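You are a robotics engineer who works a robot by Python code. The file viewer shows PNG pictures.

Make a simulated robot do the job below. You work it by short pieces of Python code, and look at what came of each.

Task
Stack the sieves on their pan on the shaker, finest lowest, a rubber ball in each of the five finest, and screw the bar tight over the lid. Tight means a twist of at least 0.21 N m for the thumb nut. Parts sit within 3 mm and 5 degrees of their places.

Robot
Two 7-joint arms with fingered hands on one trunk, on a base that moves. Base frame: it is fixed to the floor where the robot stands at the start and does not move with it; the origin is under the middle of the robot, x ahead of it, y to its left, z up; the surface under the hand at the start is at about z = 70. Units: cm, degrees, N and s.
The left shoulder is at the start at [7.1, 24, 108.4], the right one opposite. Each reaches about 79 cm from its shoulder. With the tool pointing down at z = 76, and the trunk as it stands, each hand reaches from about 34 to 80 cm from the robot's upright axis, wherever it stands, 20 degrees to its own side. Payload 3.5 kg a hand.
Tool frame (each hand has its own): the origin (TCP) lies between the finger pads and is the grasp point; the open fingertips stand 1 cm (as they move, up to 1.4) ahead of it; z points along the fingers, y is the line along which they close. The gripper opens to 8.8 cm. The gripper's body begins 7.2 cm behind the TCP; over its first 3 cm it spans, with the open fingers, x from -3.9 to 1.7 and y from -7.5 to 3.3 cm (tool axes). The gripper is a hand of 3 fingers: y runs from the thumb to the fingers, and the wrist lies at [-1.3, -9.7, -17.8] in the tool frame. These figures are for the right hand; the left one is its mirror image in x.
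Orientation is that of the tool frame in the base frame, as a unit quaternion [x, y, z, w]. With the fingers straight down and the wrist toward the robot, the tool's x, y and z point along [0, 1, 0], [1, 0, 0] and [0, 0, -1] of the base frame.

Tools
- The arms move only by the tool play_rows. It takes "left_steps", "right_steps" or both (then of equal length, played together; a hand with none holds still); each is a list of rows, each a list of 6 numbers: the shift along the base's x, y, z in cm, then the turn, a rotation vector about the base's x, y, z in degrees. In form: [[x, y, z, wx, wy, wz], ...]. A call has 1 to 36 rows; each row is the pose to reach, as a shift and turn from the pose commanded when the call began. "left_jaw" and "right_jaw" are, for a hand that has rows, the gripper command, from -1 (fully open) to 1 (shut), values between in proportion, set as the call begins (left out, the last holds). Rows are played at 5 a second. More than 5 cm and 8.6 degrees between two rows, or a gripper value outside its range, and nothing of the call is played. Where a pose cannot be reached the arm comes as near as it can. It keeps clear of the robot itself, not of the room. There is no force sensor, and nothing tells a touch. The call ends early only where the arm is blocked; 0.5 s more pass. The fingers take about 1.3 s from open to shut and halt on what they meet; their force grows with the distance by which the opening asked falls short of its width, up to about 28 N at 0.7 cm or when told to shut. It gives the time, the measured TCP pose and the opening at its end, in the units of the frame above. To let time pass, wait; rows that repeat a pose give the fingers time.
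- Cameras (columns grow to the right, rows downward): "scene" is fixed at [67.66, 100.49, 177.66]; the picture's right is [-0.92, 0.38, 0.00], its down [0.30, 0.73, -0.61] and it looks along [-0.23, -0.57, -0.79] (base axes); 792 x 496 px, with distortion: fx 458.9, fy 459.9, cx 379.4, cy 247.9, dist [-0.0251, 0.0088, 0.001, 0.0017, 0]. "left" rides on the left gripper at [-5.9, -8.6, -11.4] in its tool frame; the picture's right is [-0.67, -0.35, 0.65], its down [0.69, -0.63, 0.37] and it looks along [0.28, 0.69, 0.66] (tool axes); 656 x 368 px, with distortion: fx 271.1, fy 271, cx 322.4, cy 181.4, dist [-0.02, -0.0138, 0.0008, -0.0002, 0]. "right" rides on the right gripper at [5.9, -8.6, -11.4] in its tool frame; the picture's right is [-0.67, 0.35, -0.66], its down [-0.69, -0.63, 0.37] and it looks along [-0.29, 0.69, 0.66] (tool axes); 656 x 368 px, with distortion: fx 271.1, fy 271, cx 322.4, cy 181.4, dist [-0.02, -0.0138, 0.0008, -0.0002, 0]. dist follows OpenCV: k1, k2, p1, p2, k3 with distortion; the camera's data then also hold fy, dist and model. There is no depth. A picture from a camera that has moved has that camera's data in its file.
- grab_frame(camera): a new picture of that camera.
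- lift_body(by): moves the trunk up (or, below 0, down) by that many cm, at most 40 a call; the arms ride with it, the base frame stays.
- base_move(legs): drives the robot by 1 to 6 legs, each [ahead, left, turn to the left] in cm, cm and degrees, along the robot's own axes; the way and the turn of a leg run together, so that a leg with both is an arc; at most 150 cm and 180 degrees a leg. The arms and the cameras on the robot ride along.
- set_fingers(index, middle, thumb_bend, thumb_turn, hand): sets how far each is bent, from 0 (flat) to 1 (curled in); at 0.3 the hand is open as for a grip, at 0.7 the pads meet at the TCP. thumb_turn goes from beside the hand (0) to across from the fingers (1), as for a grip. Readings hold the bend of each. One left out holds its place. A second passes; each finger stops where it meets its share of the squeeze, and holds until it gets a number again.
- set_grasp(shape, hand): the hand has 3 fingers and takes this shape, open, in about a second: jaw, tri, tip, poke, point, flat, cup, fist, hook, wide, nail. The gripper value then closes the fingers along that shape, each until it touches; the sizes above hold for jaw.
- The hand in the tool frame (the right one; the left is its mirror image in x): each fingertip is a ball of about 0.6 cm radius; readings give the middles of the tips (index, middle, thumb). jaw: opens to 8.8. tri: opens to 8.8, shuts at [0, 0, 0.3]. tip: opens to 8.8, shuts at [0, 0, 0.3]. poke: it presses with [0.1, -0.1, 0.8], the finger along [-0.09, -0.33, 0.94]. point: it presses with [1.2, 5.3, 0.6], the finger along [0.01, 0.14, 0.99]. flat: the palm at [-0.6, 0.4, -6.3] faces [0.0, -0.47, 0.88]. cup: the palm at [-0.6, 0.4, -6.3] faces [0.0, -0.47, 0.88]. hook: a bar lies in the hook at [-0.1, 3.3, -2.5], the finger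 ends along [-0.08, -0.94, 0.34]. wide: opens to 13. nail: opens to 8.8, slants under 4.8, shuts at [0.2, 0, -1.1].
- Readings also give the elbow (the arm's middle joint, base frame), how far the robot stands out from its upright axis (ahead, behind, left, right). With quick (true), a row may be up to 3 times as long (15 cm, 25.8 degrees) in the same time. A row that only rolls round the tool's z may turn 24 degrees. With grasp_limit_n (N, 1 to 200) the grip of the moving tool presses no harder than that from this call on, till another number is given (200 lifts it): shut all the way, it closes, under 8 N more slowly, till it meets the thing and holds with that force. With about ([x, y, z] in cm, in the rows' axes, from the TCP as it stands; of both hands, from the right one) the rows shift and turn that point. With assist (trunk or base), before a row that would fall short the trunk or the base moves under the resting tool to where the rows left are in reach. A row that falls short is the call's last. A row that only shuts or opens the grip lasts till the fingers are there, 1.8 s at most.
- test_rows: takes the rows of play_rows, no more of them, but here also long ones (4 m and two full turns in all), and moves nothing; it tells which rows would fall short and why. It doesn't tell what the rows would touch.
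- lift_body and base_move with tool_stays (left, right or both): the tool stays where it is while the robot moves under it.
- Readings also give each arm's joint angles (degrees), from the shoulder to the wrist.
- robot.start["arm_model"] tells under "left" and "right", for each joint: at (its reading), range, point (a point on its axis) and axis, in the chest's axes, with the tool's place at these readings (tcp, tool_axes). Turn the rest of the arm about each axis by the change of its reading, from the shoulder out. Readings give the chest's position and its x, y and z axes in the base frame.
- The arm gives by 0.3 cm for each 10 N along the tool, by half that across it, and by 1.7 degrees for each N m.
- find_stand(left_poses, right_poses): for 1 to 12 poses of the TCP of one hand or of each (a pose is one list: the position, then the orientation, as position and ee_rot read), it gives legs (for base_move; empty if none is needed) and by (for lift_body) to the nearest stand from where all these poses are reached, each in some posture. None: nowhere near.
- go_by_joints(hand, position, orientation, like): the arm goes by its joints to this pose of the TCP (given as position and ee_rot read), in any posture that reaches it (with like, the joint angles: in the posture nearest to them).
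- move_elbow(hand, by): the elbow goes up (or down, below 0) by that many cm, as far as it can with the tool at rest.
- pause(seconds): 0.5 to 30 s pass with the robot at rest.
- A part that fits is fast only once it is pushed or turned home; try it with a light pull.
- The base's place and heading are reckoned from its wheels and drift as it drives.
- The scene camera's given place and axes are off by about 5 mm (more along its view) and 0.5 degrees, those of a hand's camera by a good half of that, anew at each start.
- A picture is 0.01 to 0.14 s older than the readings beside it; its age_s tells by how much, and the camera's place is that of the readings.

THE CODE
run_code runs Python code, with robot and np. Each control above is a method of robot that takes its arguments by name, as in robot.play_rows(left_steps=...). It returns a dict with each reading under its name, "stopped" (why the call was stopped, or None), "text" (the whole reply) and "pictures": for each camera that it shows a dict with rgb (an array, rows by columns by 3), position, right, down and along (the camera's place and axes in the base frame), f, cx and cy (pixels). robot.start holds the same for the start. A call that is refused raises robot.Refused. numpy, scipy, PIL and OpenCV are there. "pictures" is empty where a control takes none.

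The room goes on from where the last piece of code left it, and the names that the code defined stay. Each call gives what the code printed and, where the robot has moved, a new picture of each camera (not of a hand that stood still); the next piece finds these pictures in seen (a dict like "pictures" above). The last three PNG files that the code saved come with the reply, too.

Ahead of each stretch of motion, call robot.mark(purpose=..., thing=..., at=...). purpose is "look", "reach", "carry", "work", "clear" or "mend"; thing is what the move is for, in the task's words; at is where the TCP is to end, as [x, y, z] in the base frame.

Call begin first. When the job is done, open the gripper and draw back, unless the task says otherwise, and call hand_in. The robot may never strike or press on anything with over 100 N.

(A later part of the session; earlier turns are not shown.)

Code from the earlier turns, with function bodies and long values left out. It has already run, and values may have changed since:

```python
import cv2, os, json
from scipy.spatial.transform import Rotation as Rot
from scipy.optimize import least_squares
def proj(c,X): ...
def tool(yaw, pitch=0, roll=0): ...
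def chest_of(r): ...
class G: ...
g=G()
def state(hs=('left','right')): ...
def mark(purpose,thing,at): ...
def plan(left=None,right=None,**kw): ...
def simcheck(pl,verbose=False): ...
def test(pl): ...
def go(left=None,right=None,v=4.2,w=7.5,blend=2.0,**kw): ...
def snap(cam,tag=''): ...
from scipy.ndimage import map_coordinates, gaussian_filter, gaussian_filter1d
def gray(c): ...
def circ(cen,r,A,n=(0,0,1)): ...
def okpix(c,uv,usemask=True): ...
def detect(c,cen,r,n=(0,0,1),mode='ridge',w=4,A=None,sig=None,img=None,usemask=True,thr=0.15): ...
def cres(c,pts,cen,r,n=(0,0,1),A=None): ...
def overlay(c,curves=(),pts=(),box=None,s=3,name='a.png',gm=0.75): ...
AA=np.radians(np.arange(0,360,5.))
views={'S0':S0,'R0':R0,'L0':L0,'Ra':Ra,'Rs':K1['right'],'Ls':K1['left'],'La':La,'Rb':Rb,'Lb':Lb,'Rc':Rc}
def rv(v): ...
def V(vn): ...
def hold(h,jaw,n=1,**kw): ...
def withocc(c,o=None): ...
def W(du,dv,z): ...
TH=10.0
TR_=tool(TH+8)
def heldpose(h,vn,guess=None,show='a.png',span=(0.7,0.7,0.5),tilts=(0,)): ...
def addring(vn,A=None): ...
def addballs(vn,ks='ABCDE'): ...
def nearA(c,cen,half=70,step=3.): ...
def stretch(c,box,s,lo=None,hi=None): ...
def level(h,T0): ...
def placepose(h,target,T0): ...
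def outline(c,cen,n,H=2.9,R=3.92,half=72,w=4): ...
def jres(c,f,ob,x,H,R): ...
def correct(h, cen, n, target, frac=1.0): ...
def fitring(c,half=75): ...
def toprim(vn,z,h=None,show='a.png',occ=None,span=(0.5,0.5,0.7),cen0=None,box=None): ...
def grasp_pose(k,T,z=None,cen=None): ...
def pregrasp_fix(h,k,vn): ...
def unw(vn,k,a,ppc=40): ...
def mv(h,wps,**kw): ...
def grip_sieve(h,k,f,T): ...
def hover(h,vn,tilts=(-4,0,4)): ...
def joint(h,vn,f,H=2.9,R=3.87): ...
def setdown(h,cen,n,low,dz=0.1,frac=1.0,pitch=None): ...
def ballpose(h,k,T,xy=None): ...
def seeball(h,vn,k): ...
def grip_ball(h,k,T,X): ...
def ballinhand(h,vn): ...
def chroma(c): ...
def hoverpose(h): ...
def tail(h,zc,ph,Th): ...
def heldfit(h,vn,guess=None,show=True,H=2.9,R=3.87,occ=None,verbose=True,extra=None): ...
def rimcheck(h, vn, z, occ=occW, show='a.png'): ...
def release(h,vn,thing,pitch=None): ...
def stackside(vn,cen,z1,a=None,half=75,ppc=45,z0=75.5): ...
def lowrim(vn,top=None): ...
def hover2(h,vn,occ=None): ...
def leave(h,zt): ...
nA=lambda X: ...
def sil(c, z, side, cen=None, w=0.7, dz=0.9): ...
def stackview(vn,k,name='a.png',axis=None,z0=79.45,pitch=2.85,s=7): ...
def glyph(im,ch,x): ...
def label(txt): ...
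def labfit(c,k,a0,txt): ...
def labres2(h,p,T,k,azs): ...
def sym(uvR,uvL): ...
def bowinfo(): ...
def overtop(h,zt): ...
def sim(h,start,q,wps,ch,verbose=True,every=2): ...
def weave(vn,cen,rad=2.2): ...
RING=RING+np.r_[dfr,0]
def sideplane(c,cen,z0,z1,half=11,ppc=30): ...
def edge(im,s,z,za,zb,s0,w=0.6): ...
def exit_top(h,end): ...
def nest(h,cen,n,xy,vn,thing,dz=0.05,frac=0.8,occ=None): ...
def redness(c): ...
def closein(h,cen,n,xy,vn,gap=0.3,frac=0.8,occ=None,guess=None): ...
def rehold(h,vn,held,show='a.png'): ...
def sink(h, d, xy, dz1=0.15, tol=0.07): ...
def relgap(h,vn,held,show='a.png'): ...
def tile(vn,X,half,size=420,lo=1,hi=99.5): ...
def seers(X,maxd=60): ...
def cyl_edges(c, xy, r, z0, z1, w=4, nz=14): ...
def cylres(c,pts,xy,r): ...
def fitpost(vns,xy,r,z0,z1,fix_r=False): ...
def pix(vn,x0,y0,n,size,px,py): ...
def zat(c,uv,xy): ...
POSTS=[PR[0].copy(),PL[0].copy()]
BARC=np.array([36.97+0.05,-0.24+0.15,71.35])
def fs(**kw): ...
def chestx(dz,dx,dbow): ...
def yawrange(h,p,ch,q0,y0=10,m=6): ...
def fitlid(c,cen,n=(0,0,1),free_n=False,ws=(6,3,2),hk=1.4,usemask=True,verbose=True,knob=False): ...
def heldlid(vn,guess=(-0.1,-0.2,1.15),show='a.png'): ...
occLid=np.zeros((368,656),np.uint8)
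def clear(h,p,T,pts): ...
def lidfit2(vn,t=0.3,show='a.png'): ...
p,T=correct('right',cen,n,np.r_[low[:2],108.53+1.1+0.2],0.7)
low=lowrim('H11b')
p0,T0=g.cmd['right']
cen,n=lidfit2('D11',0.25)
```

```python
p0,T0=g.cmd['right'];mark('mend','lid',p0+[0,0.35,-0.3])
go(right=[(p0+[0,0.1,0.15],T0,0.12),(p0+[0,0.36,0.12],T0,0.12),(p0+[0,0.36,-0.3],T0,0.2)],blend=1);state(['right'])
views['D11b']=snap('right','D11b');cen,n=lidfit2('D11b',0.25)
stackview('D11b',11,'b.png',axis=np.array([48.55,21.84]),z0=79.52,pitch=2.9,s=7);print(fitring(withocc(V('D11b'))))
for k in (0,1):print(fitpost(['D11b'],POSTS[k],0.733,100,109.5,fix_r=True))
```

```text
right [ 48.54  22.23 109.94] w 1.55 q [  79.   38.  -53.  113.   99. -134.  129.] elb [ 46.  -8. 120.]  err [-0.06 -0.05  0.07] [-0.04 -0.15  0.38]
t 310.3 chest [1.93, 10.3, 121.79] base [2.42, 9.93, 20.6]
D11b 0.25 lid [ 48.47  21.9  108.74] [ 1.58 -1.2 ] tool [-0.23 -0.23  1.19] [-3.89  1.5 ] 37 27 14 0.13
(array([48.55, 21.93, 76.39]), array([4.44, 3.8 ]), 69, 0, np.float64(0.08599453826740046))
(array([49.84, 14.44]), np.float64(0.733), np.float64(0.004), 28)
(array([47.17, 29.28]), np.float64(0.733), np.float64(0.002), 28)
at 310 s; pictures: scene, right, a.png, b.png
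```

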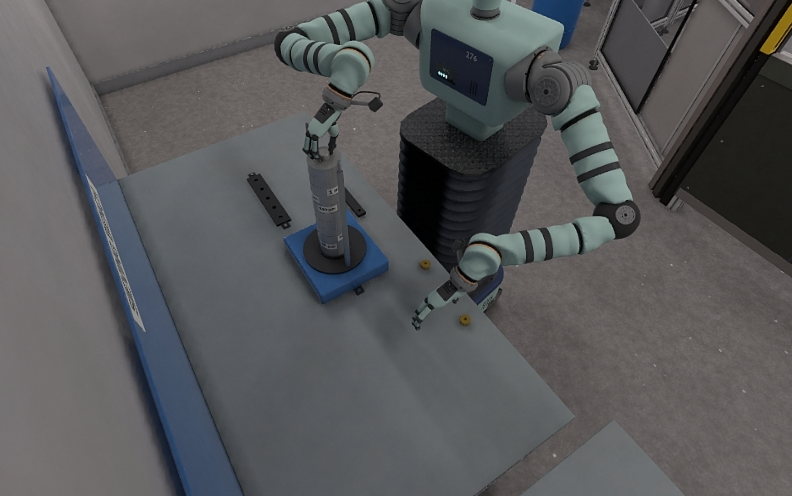

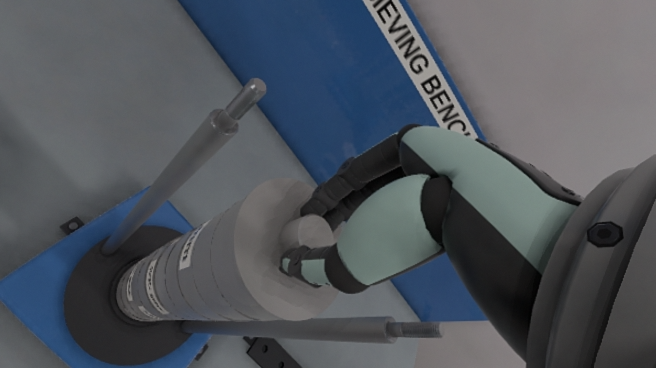

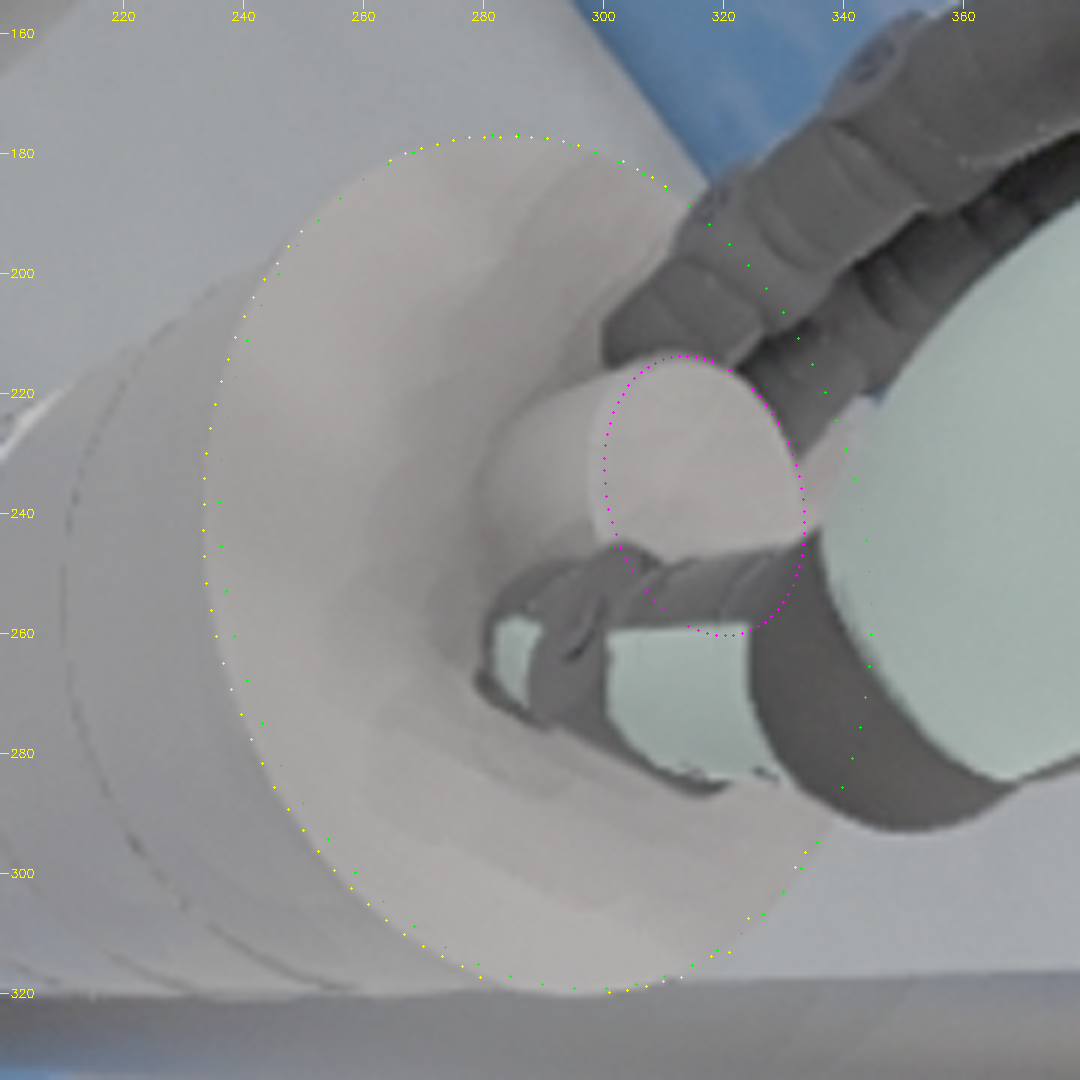

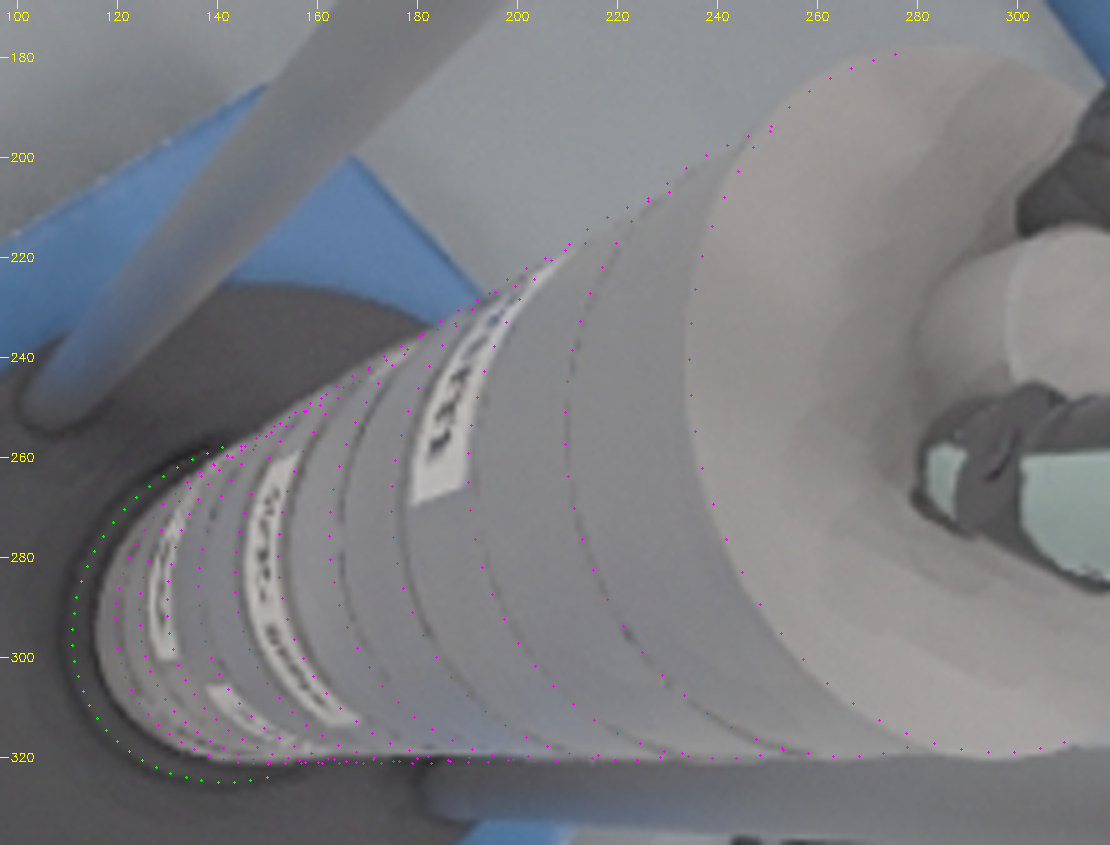

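```python
mark('clear','lid',g.cmd['right'][0]+[0,0,4]);hold('right',0.1)
views['E11']=snap('right','E11');occLid2=np.zeros((368,656),np.uint8)
cv2.fillPoly(occLid2,[np.array([[300,200],[305,170],[350,130],[400,110],[656,110],[656,368],[400,368],[330,320],[255,315],[252,280],[290,260],[335,235],[330,215]])],1)
c=withocc(V('E11'),occLid2);lc2,ln2,pp=fitlid(c,[48.5,21.87,108.8],ws=(4,2.5,1.5));fitlid(c,lc2,free_n=True,ws=(2,1.5))
overlay(c,[circ(lc2,3.96,AA),circ(lc2+[0,0,1.5],1.25,AA)],[pp],(200,155,380,335),6,'a.png',gm=0.55);
```

```text
right w 6.26 [[0.48, 3.53, 0.42], [-0.91, 3.55, 0.39], [-0.06, -3.55, 0.27]] [0.43, 0.43, 0.42, 1.0] t 311.7
lid [ 48.4   21.91 108.82] [0. 0.] 53 0.09
lid [ 48.4   21.91 108.79] [ 0.21 -0.54] 54 0.10
at 312 s; pictures: scene, right, a.png
```

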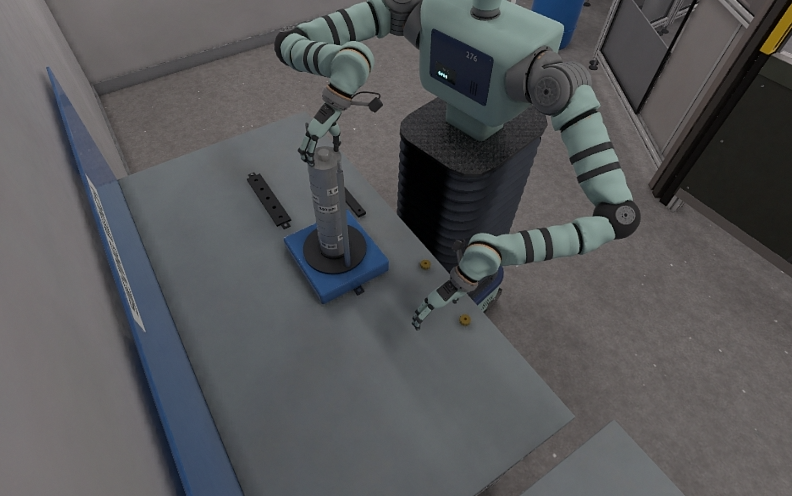

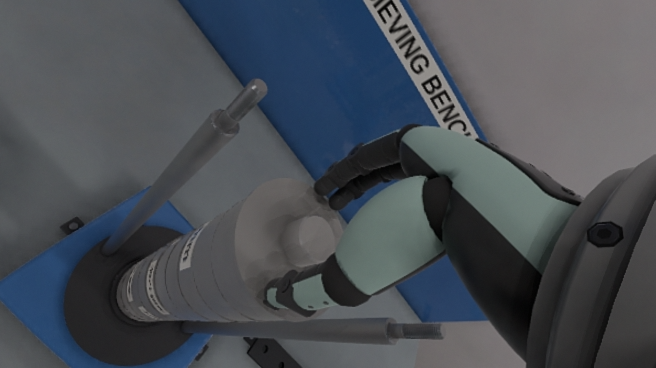

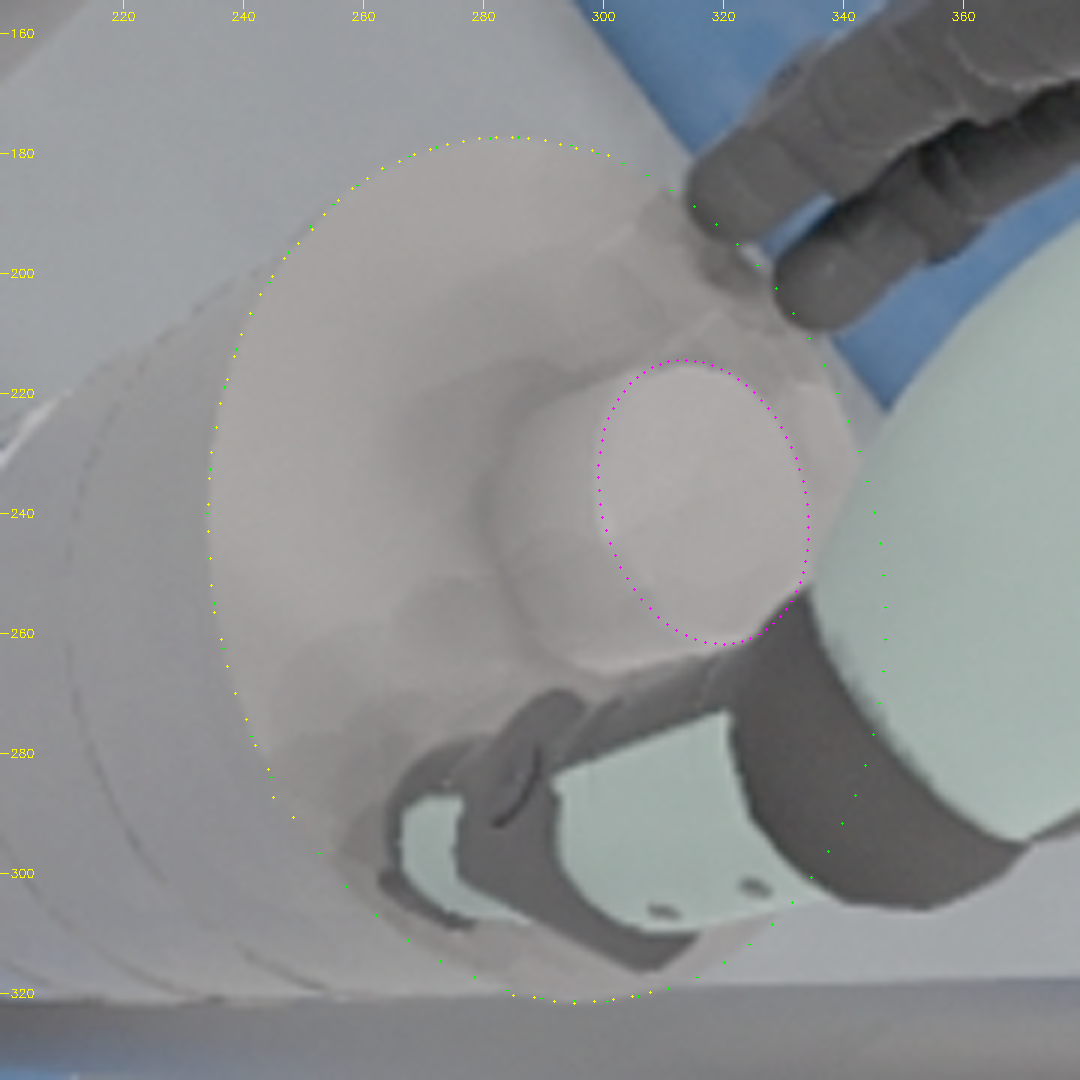

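```python
ch=chest_of(g.last);p0=g.cmd['right'][0];Tb=tool(TH);pgb=np.r_[BARC[:2],75.5]
wR=[(np.r_[p0[:2],113],TR_,2.5),(W(0.3,-3,115.6),TR_),(W(1,-11,116),TR_),(W(1,-20,108),Tb),(W(-2,-23,97),Tb),(pgb+[1.5,0,5],Tb),(pgb,Tb,3)]
pl=plan(right=wR);simcheck(pl,True);print(test(pl))
```

```text
[ 48.6  22.3 110.5] [  79.   38.  -53.  112.  100. -134.  129.] [ 46.  -8. 120.] [  5.5 109.2] 0.0
[ 48.7  21.9 112.2] [  81.   39.  -52.  113.  102. -134.  129.] [ 46.  -9. 121.] [  6.2 110.9] 0.0
[ 49.2  19.9 114.5] [  82.   43.  -49.  115.  107. -134.  128.] [ 46. -11. 122.] [  5.  113.2] 0.0
[ 50.   16.5 115.6] [  80.   49.  -45.  118.  109. -134.  125.] [ 46. -14. 123.] [  3.4 114.3] 0.0
[ 51.1  12.6 115.6] [  75.   55.  -40.  121.  110. -132.  120.] [ 45. -18. 122.] [  3.6 114.3] 0.0
[ 51.8   9.3 114.1] [  68.   60.  -36.  124.  107. -130.  117.] [ 44. -21. 120.] [  5.4 112.8] 0.0
[ 52.3   6.1 111.4] [  60.   63.  -33.  127.  103. -127.  115.] [ 42. -24. 118.] [  7.6 110.1] 0.0
[ 52.7   3.4 108.7] [  51.   66.  -29.  130.   97. -123.  112.] [ 40. -26. 116.] [  8.6 107.4] 0.0
[ 52.4   1.5 105.2] [  42.   66.  -26.  132.   89. -119.  108.] [ 38. -28. 114.] [  8.2 103.9] 0.0
[ 51.6   0.3 101.5] [  33.   65.  -25.  134.   80. -114.  105.] [ 36. -30. 112.] [  8.9 100.2] 0.0
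[50.4 -0.7 97.7] [  25.   64.  -26.  135.   71. -109.  101.] [ 34. -31. 110.] [10.4 96.4] 0.0
[48.6 -1.  94.3] [  19.   62.  -28.  136.   62. -106.  101.] [ 32. -31. 108.] [11.8 93. ] 0.0
[46.1 -0.8 90.9] [  14.   59.  -32.  137.   53. -104.  102.] [ 30. -31. 106.] [11.8 89.6] 0.0
[43.8 -0.6 87.7] [  10.   57.  -36.  137.   44. -102.  102.] [ 28. -31. 104.] [11.6 86.4] 0.0
[41.3 -0.3 84.3] [  6.  54. -41. 136.  34. -98. 102.] [ 26. -31. 102.] [11.8 83. ] 0.0
[39.2 -0.2 81.2] [  3.  52. -46. 133.  25. -94. 103.] [ 24. -31. 101.] [12.3 79.9] 0.0
[37.8 -0.1 78.1] [  1.  50. -49. 129.  18. -90. 104.] [ 23. -31. 100.] [12.8 76.8] 0.0
[37.2 -0.1 76.2] [  1.  49. -52. 126.  14. -87. 104.] [ 22. -31. 100.] [13.1 74.9] 0.0
[37.  -0.1 75.5] [  1.  48. -52. 125.  13. -86. 104.] [ 22. -30. 100.] [13.2 74.2] 0.0
right rows 19 post clr 3.4@3 zmin 74.2 err 0.0 margin 7 q [  1.  48. -52. 125.  13. -86. 104.] elb [ 22. -30. 100.]
True
at 312 s; pictures: scene
```

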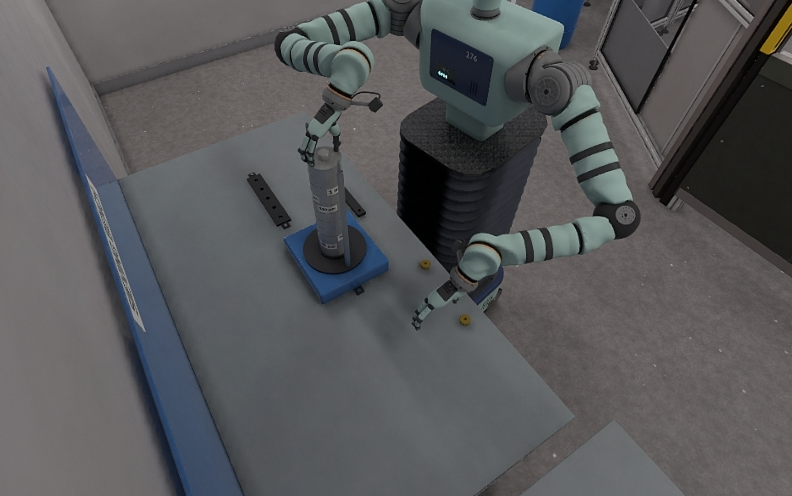

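```python
wR=[(np.r_[p0[:2],113],TR_,2.5),(W(0.3,-3,115.6),TR_),(W(1,-11,116),TR_),(W(1.5,-20,108),Tb),(W(-0.5,-23,95),Tb),(pgb+[2.5,0,4.5],Tb),(pgb,Tb,3)]
mark('reach','bar',np.r_[BARC[:2],71.15])
mv('right',wR);state(['right']);views['R_bar']=snap('right','R_bar');views['S11']=snap('scene','S11')
ub=np.array([np.cos(np.radians(10.05)),np.sin(np.radians(10.05)),0]);vb=np.array([-ub[1],ub[0],0])
def barcurves(cen,R,L=9.2,Wd=1.5,t=1.3,rh=0.5):
    # R columns: u (across), v (along), n (up)
    s=np.linspace(-1,1,40)[:,None];u,v,n=R.T
    top=np.vstack([cen+Wd*u+L*v*s,cen-Wd*u+L*v*s,cen+L*v+Wd*u*s[::4],cen-L*v+Wd*u*s[::4]])
    return [top,np.vstack([circ(cen+7.5*v*k,rh,np.radians(np.arange(0,360,20.)),n) for k in (1,-1)]),cen-Wd*u+L*v*s-t*n]
overlay(V('R_bar'),barcurves(BARC,np.c_[ub,vb,[0,0,1]]),[],(140,60,440,368),4,'a.png',gm=0.55);
```

```text
right rows 19 post clr 3.3@3 zmin 74.2 err 0.0 margin 10 q [ -1.  47. -50. 125.  13. -85. 102.] elb [ 21. -30.  99.]
right [37.03 -0.22 75.52] w 6.26 q [ -1.  47. -50. 125.  12. -85. 101.] elb [ 21. -30. 100.]  err [ 0.01 -0.13  0.02] [0.  0.  0.3]
t 315.8 chest [1.92, 10.1, 121.67] base [2.42, 9.93, 20.6]
at 316 s; pictures: scene, right, a.png
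```

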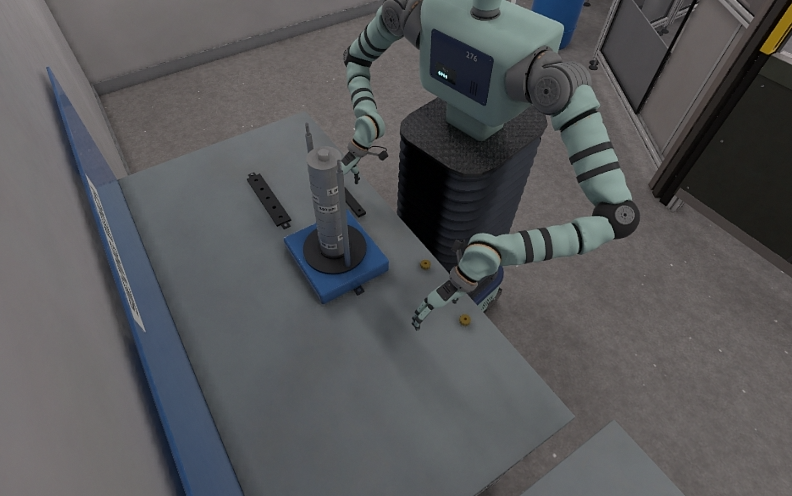

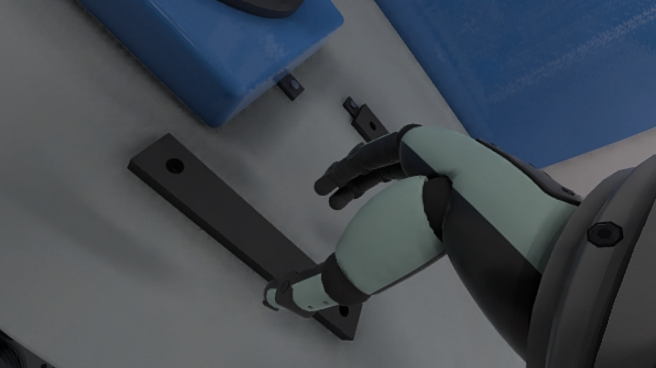

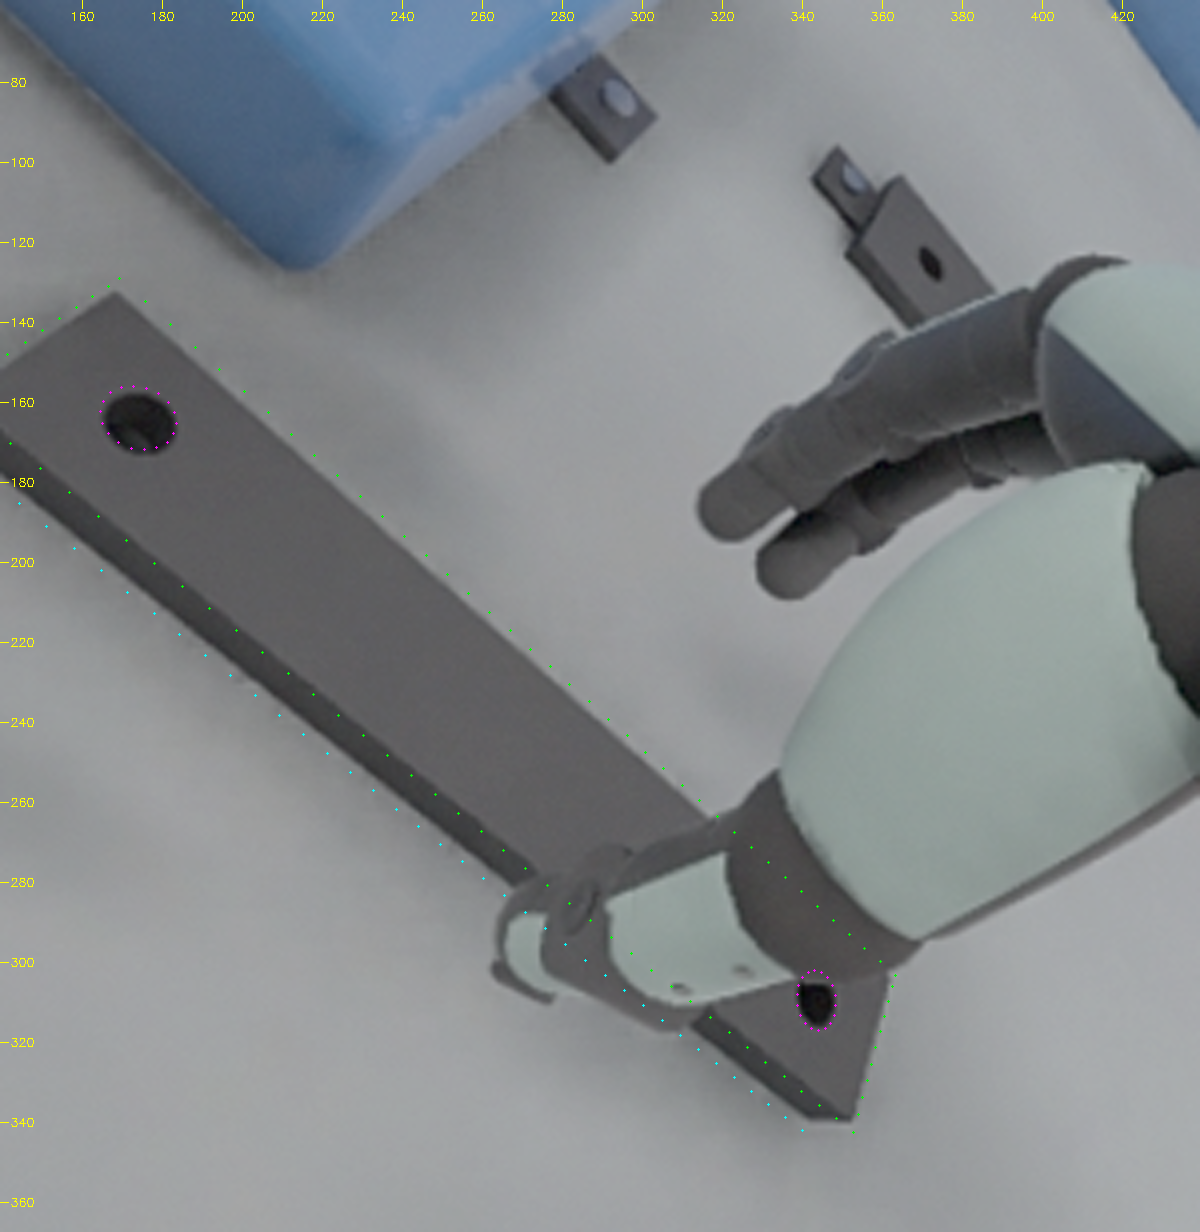

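```python
def edgefind(c,X,Xt,Xo,sign,w,thr=0.8,img=None,usemask=True):
    # X model points, Xt a bit along the edge, Xo a bit to the outside; sign +1: brighter outside, 0: either
    u=proj(c,X);t=proj(c,Xt)-u;t/=np.linalg.norm(t,axis=1)[:,None];nn=np.c_[t[:,1],-t[:,0]];nn*=np.sign(((proj(c,Xo)-u)*nn).sum(1))[:,None]
    im=gray(c) if img is None else img;ok=okpix(c,u,usemask);s=np.arange(-w-3,w+3.01,0.25);idx=[];P=[];N=[]
    for i in np.where(ok)[0]:
        pr=np.mean([map_coordinates(im,[(u[i]+np.outer(s,nn[i])+dt*t[i])[:,1],(u[i]+np.outer(s,nn[i])+dt*t[i])[:,0]],order=1,mode='nearest') for dt in (-0.7,0,0.7)],0)
        f=gaussian_filter1d(pr,2.4,order=1)*4;f=(np.abs(f) if sign==0 else sign*f)[12:-12];j=np.argmax(f)
        if 0<j<len(f)-1 and f[j]>thr:
            d=0.5*(f[j-1]-f[j+1])/(f[j-1]-2*f[j]+f[j+1]+1e-12);idx.append(i);P.append(u[i]+(s[12+j]+0.25*d)*nn[i]);N.append(nn[i])
    return np.array(idx,int),np.array(P).reshape(-1,2),np.array(N).reshape(-1,2)
def barmodel(D,holes=True):
    Wd,L,t,rh=D;s=np.linspace(-0.97,0.97,50);q=np.linspace(-0.8,0.8,10);A=np.radians(np.arange(0,360,15.));o=np.ones_like
    M=[(np.c_[Wd*o(s),L*s,0*s],[0,1,0],[1,0,0],1),(np.c_[-Wd*o(s),L*s,0*s],[0,1,0],[-1,0,0],-1),(np.c_[-Wd*o(s),L*s,-t*o(s)],[0,1,0],[-1,0,0],1),
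       (np.c_[Wd*q,L*o(q),0*q],[1,0,0],[0,1,0],1),(np.c_[Wd*q,-L*o(q),0*q],[1,0,0],[0,-1,0],1)]
    if holes:
        for k in (1,-1):M.append((np.c_[rh*np.cos(A),7.5*k+rh*np.sin(A),0*A],np.c_[-np.sin(A),np.cos(A),0*A],np.c_[np.cos(A),np.sin(A),0*A],0))
    return M
def fitbar(c,cen,R,D,freeD=False,level=False,ws=(5,3,1.5),holes=True,prior=None):
    cen=np.array(cen,float);R=np.array(R,float);D=np.array(D,float)
    for w in ws:
        F=[edgefind(c,cen+X@R.T,cen+(X+0.01*np.array(t))@R.T,cen+(X+0.01*np.array(o))@R.T,sg,min(w,3) if i in (1,2) or i>4 else w) for i,(X,t,o,sg) in enumerate(barmodel(D,holes))]
        def unpack(x):return cen+x[:3],rv(x[3:6]*([0,0,1] if level else 1))@R,D+x[6:]*freeD
        def res(x):
            cc,RR,DD=unpack(x);return np.r_[np.concatenate([((proj(c,cc+M[0][i]@RR.T)-P)*N).sum(1) for M,(i,P,N) in zip(barmodel(DD,holes),F) if len(i)]),x*0.01]
        s=least_squares(res,np.zeros(10),loss='cauchy',f_scale=0.35);cen,R,D=unpack(s.x)
    return cen,R,D,F,np.median(np.abs(s.fun[:-10]))
c=withocc(V('R_bar'),occLid2*0);m=np.zeros((368,656),np.uint8)
cv2.fillPoly(m,[np.array([[310,190],[340,150],[400,118],[656,118],[656,368],[440,368],[440,270],[372,299],[345,306],[318,315],[305,321],[258,308],[260,283],[275,274],[318,260],[335,235]])],1);c['occ']=m
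bc,bR,BD,F,e=fitbar(c,BARC,np.c_[ub,vb,[0,0,1]],[1.38,9.1,1.15,0.48],freeD=True,level=True);print(bc,np.degrees(np.arctan2(bR[1,0],bR[0,0])),BD,e,[len(f[0]) for f in F])
b2=fitbar(c,bc,bR,BD);print(b2[0],np.degrees(b2[1][:2,2]),b2[4])
overlay(c,barcurves(bc,bR,BD[1],BD[0],BD[2],BD[3]),[],(120,120,380,350),4,'a.png',gm=0.55);
```

```text
[37.07 -0.14 71.23] 10.338474127714248 [1.39 9.18 1.13 0.48] 0.059146484603574974 [35, 37, 37, 10, 10, 24, 14]
[37.07 -0.15 71.24] [ 0.07 -0.09] 0.058913504801755986
at 316 s; pictures: a.png
```

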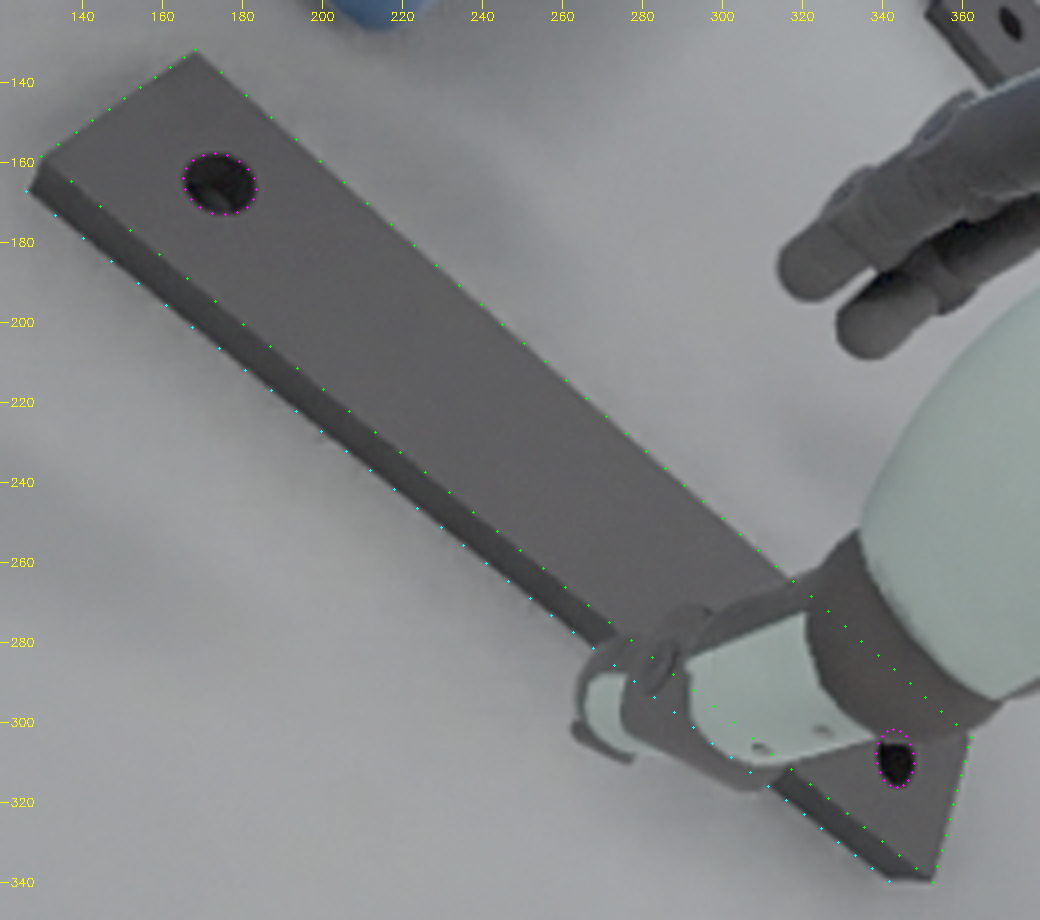

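```python
Tb=tool(10.2);pb=np.r_[bc[:2],71.12]-Tb@np.array([-0.05,-0.1,0])
go(right=[(pb+[0,0,1.5],Tb,1.2),(pb,Tb,0.6)],blend=1,right_jaw=0.22);state(['right'])
r=hold('right',1,grasp_limit_n=15);views['G_bar']=snap('right','G_bar')
occBar=np.zeros((368,656),np.uint8)
cv2.fillPoly(occBar,[np.array([[294,205],[315,175],[350,148],[400,118],[656,118],[656,368],[440,368],[440,265],[365,299],[335,299],[298,293],[272,274],[276,250],[300,243],[335,240],[330,218]])],1)
def heldbar(vn,show='a.png',guess=None):
    c=withocc(V(vn),occBar);p,T=c['tp']
    lo,Rl=guess if guess is not None else g.bar
    cen,R,_,F,e=fitbar(c,p+T@lo,T@Rl,BD,ws=(6,4,2.5,1.5));g.bar=(T.T@(cen-p),T.T@R)
    print(vn,'bar',cen,'yaw %.2f'%np.degrees(np.arctan2(-R[0,1],R[1,1])),'left end up %.2f far side up %.2f'%(np.degrees(R[2,1]),np.degrees(R[2,0])),'tool',g.bar[0],np.degrees(Rot.from_matrix(g.bar[1]@np.array([[0,1,0],[1,0,0],[0,0,-1]])).as_rotvec()),'%.2f'%e,[len(f[0]) for f in F])
    if show:overlay(c,barcurves(cen,R,BD[1],BD[0],BD[2],BD[3]),[],(150,50,450,368),4,show,gm=0.55)
    return cen,R
heldbar('G_bar',guess=(np.array([-0.05,-0.1,-0.1]),np.array([[0,1,0],[1,0,0],[0,0,-1.]])));
```

```text
right [37.16 -0.14 71.17] w 5.01 q [ -1.  44. -52. 116.   6. -77. 101.] elb [ 21. -29.  98.]  err [-0.   -0.06  0.05] [-0.09  0.07  0.03]
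t 318.0 chest [1.92, 10.11, 121.67] base [2.42, 9.93, 20.6]
right w 2.3 [[0.48, 1.45, 0.32], [-0.96, 1.65, 0.36], [0.07, -2.06, 0.28]] [0.61, 0.6, 0.58, 1.0] t 319.7
G_bar bar [36.96 -0.15 71.16] yaw 10.20 left end up 0.01 far side up -0.13 tool [-0.01 -0.23  0.05] [0.1  0.04 0.03] 0.08 [27, 36, 37, 10, 10, 24, 24]
at 320 s; pictures: scene, right, a.png
```

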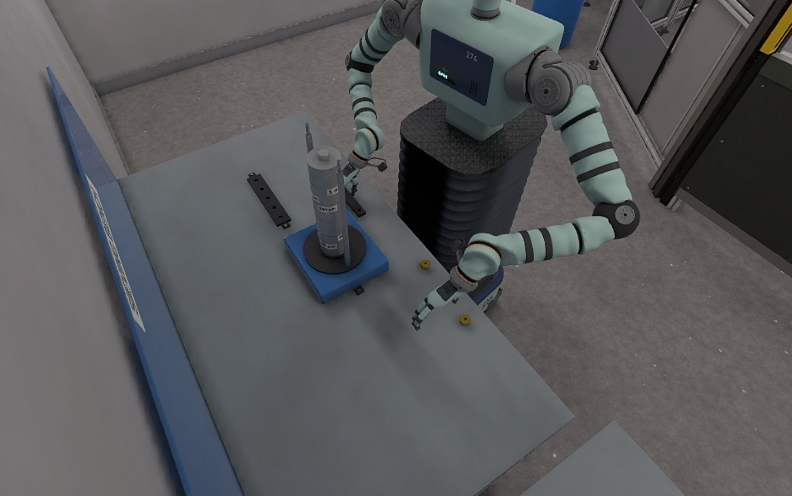

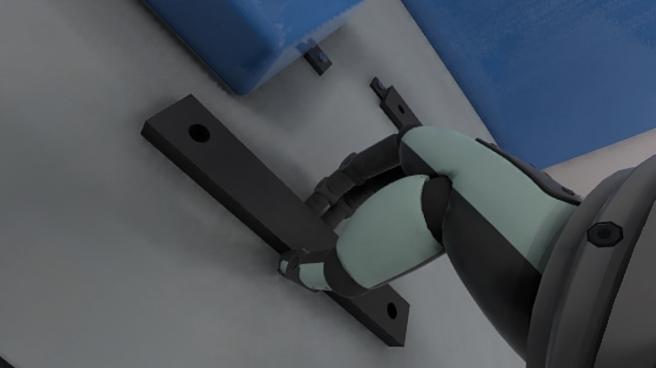

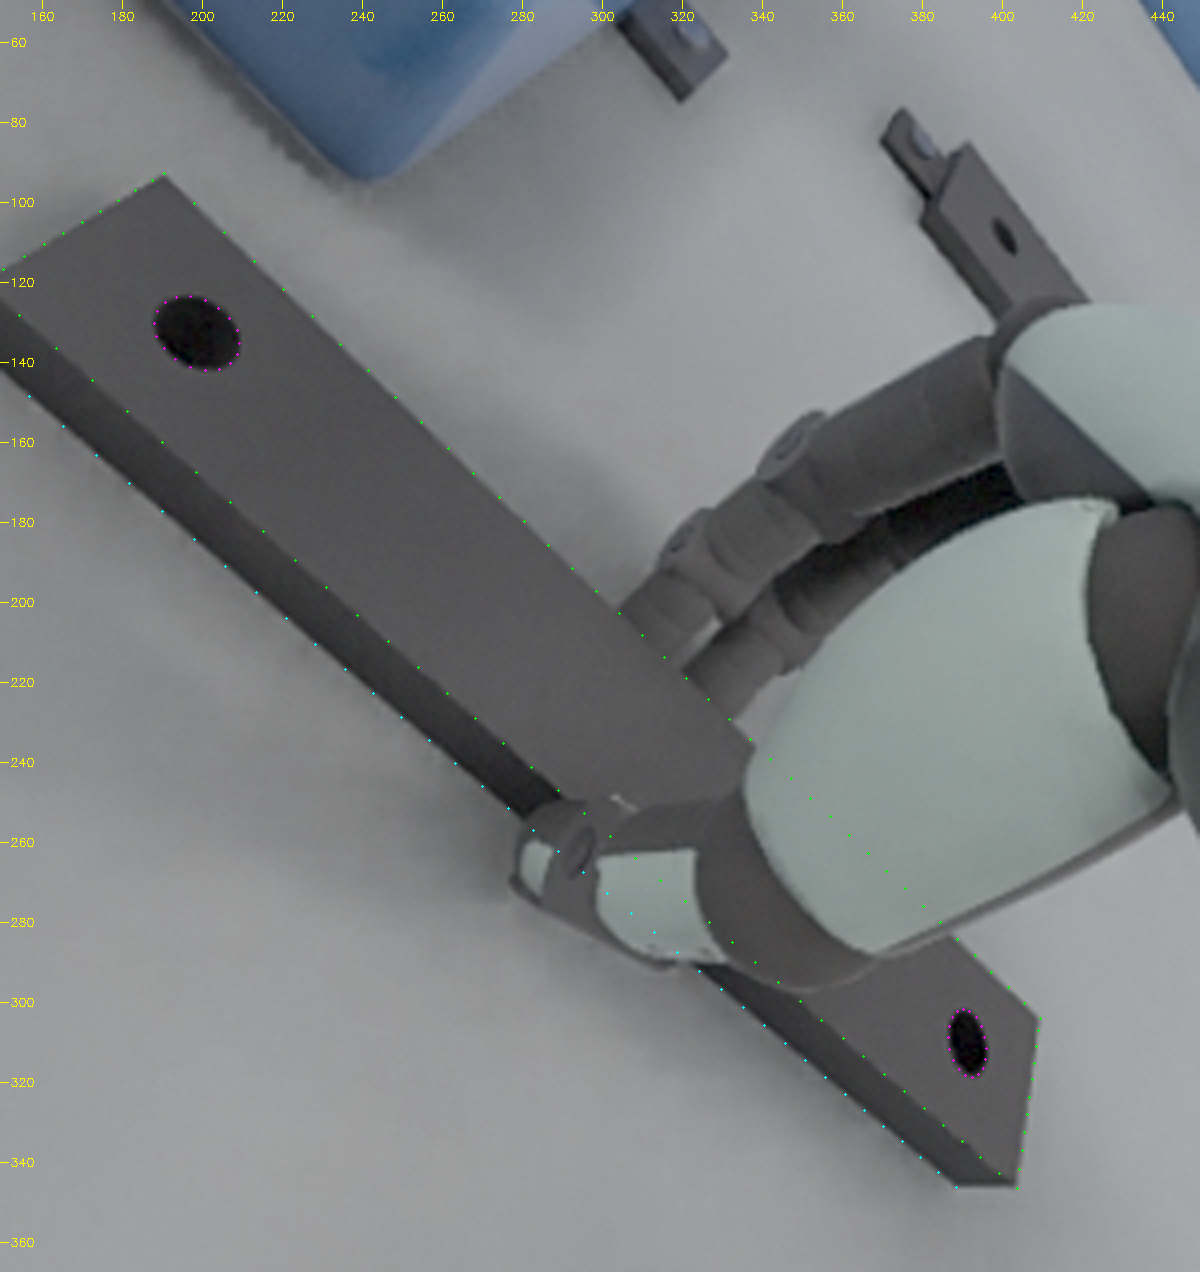

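```python
p0,T0=g.cmd['right']
go(right=[(p0+[0,0,-0.3],T0,0.12)],blend=1,right_jaw=1,grasp_limit_n=1.5);state(['right'])
r=hold('right',1,n=2,grasp_limit_n=15);views['G_bar2']=snap('right','G_bar2');heldbar('G_bar2');
```

```text
right [37.17 -0.02 71.04] w 2.48 q [  0.  45. -53. 115.   6. -77. 102.] elb [ 21. -29.  99.]  err [0.01 0.06 0.22] [-0.16 -0.01  0.1 ]
t 321.0 chest [1.64, 10.13, 121.81] base [2.42, 9.93, 20.6]
right w 2.34 [[0.43, 1.52, 0.32], [-0.95, 1.61, 0.24], [0.03, -2.05, 0.12]] [0.62, 0.61, 0.57, 1.0] t 321.6
G_bar2 bar [36.93 -0.17 71.17] yaw 10.12 left end up 0.00 far side up -0.16 tool [-0.03 -0.26 -0.19] [0.19 0.08 0.21] 0.08 [27, 37, 38, 10, 10, 24, 24]
at 322 s; pictures: scene, a.png
```

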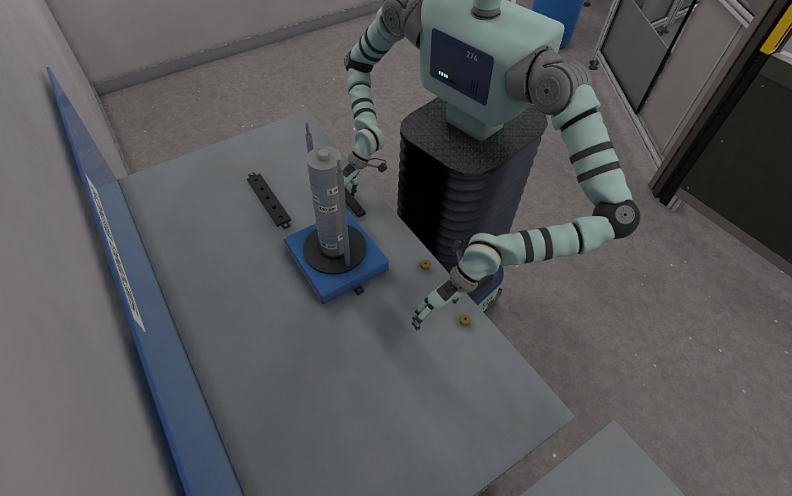

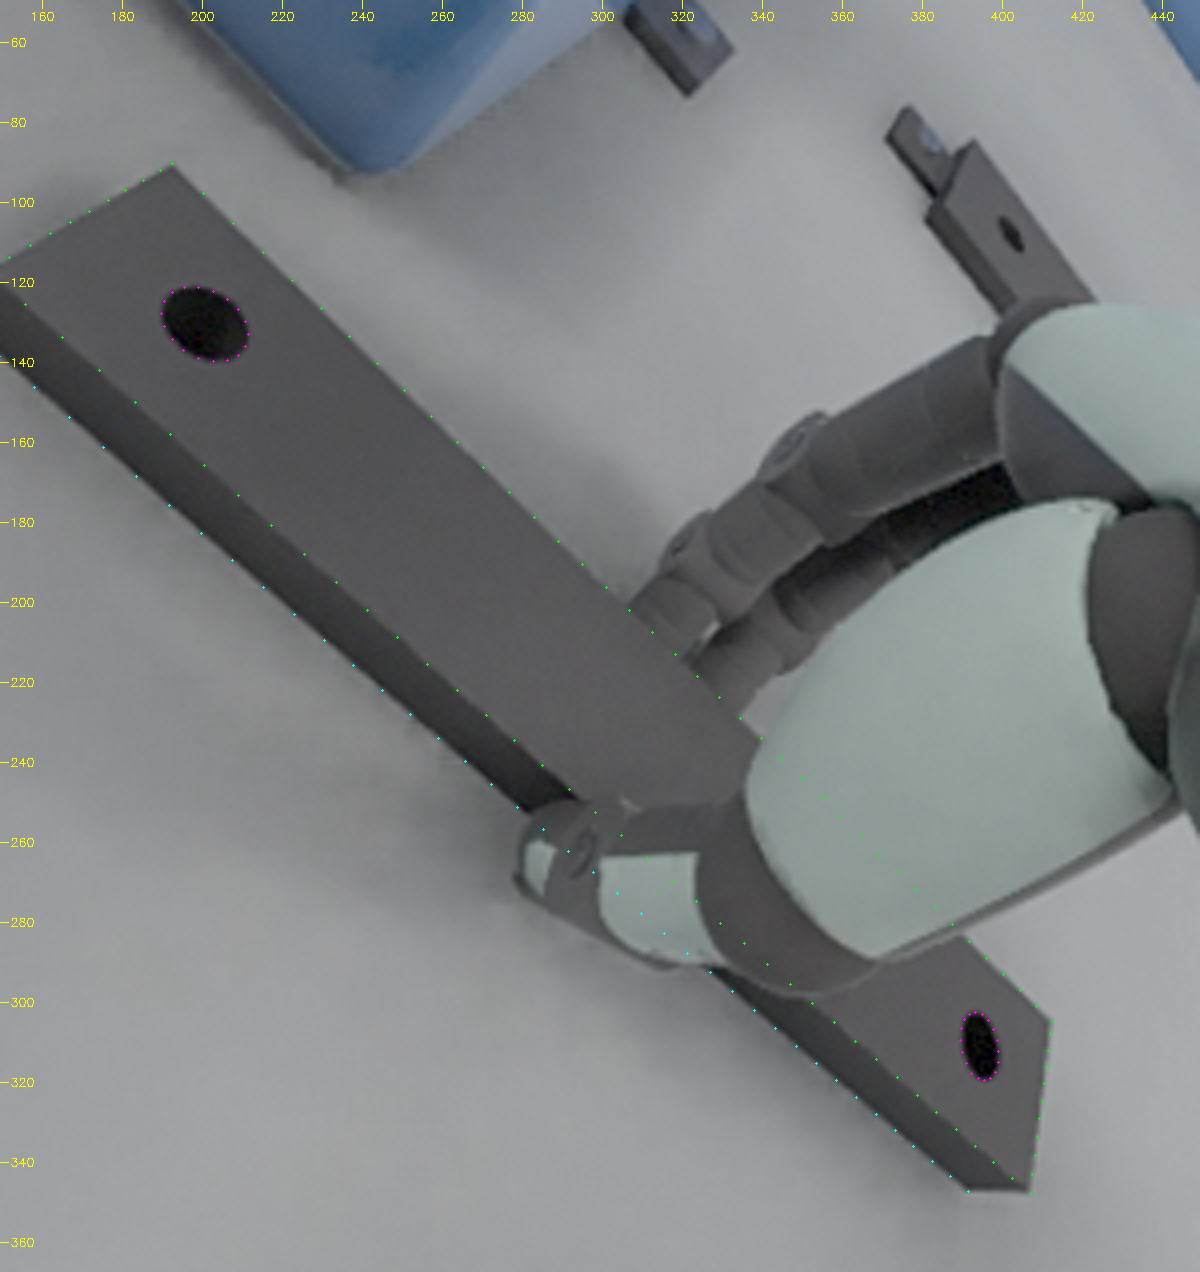

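```python
mark('carry','bar',np.r_[RING[:2],111.3]);p0,T0=g.cmd['right']
go(right=[(p0+[0,0,2.5],T0,1.0)],blend=1);state(['right']);print(g.last['right_fingertips'])
views['Rw8']=snap('right','Rw8');heldbar('Rw8');
```

```text
right [37.21 -0.08 73.23] w 2.21 q [ -1.  46. -51. 120.   9. -81. 101.] elb [ 21. -30.  99.]  err [ 0.05 -0.   -0.09] [0.  0.  0.1]
t 322.8 chest [1.77, 10.15, 121.87] base [2.42, 9.93, 20.6]
[[0.43, 1.52, 0.32], [-0.95, 1.61, 0.24], [0.03, -2.05, 0.12]]
Rw8 bar [36.95 -0.19 73.47] yaw 9.15 left end up 0.83 far side up -0.02 tool [-0.04 -0.26 -0.14] [-0.03  0.78  1.1 ] 0.11 [26, 36, 36, 9, 10, 21, 24]
at 323 s; pictures: scene, right, a.png
```

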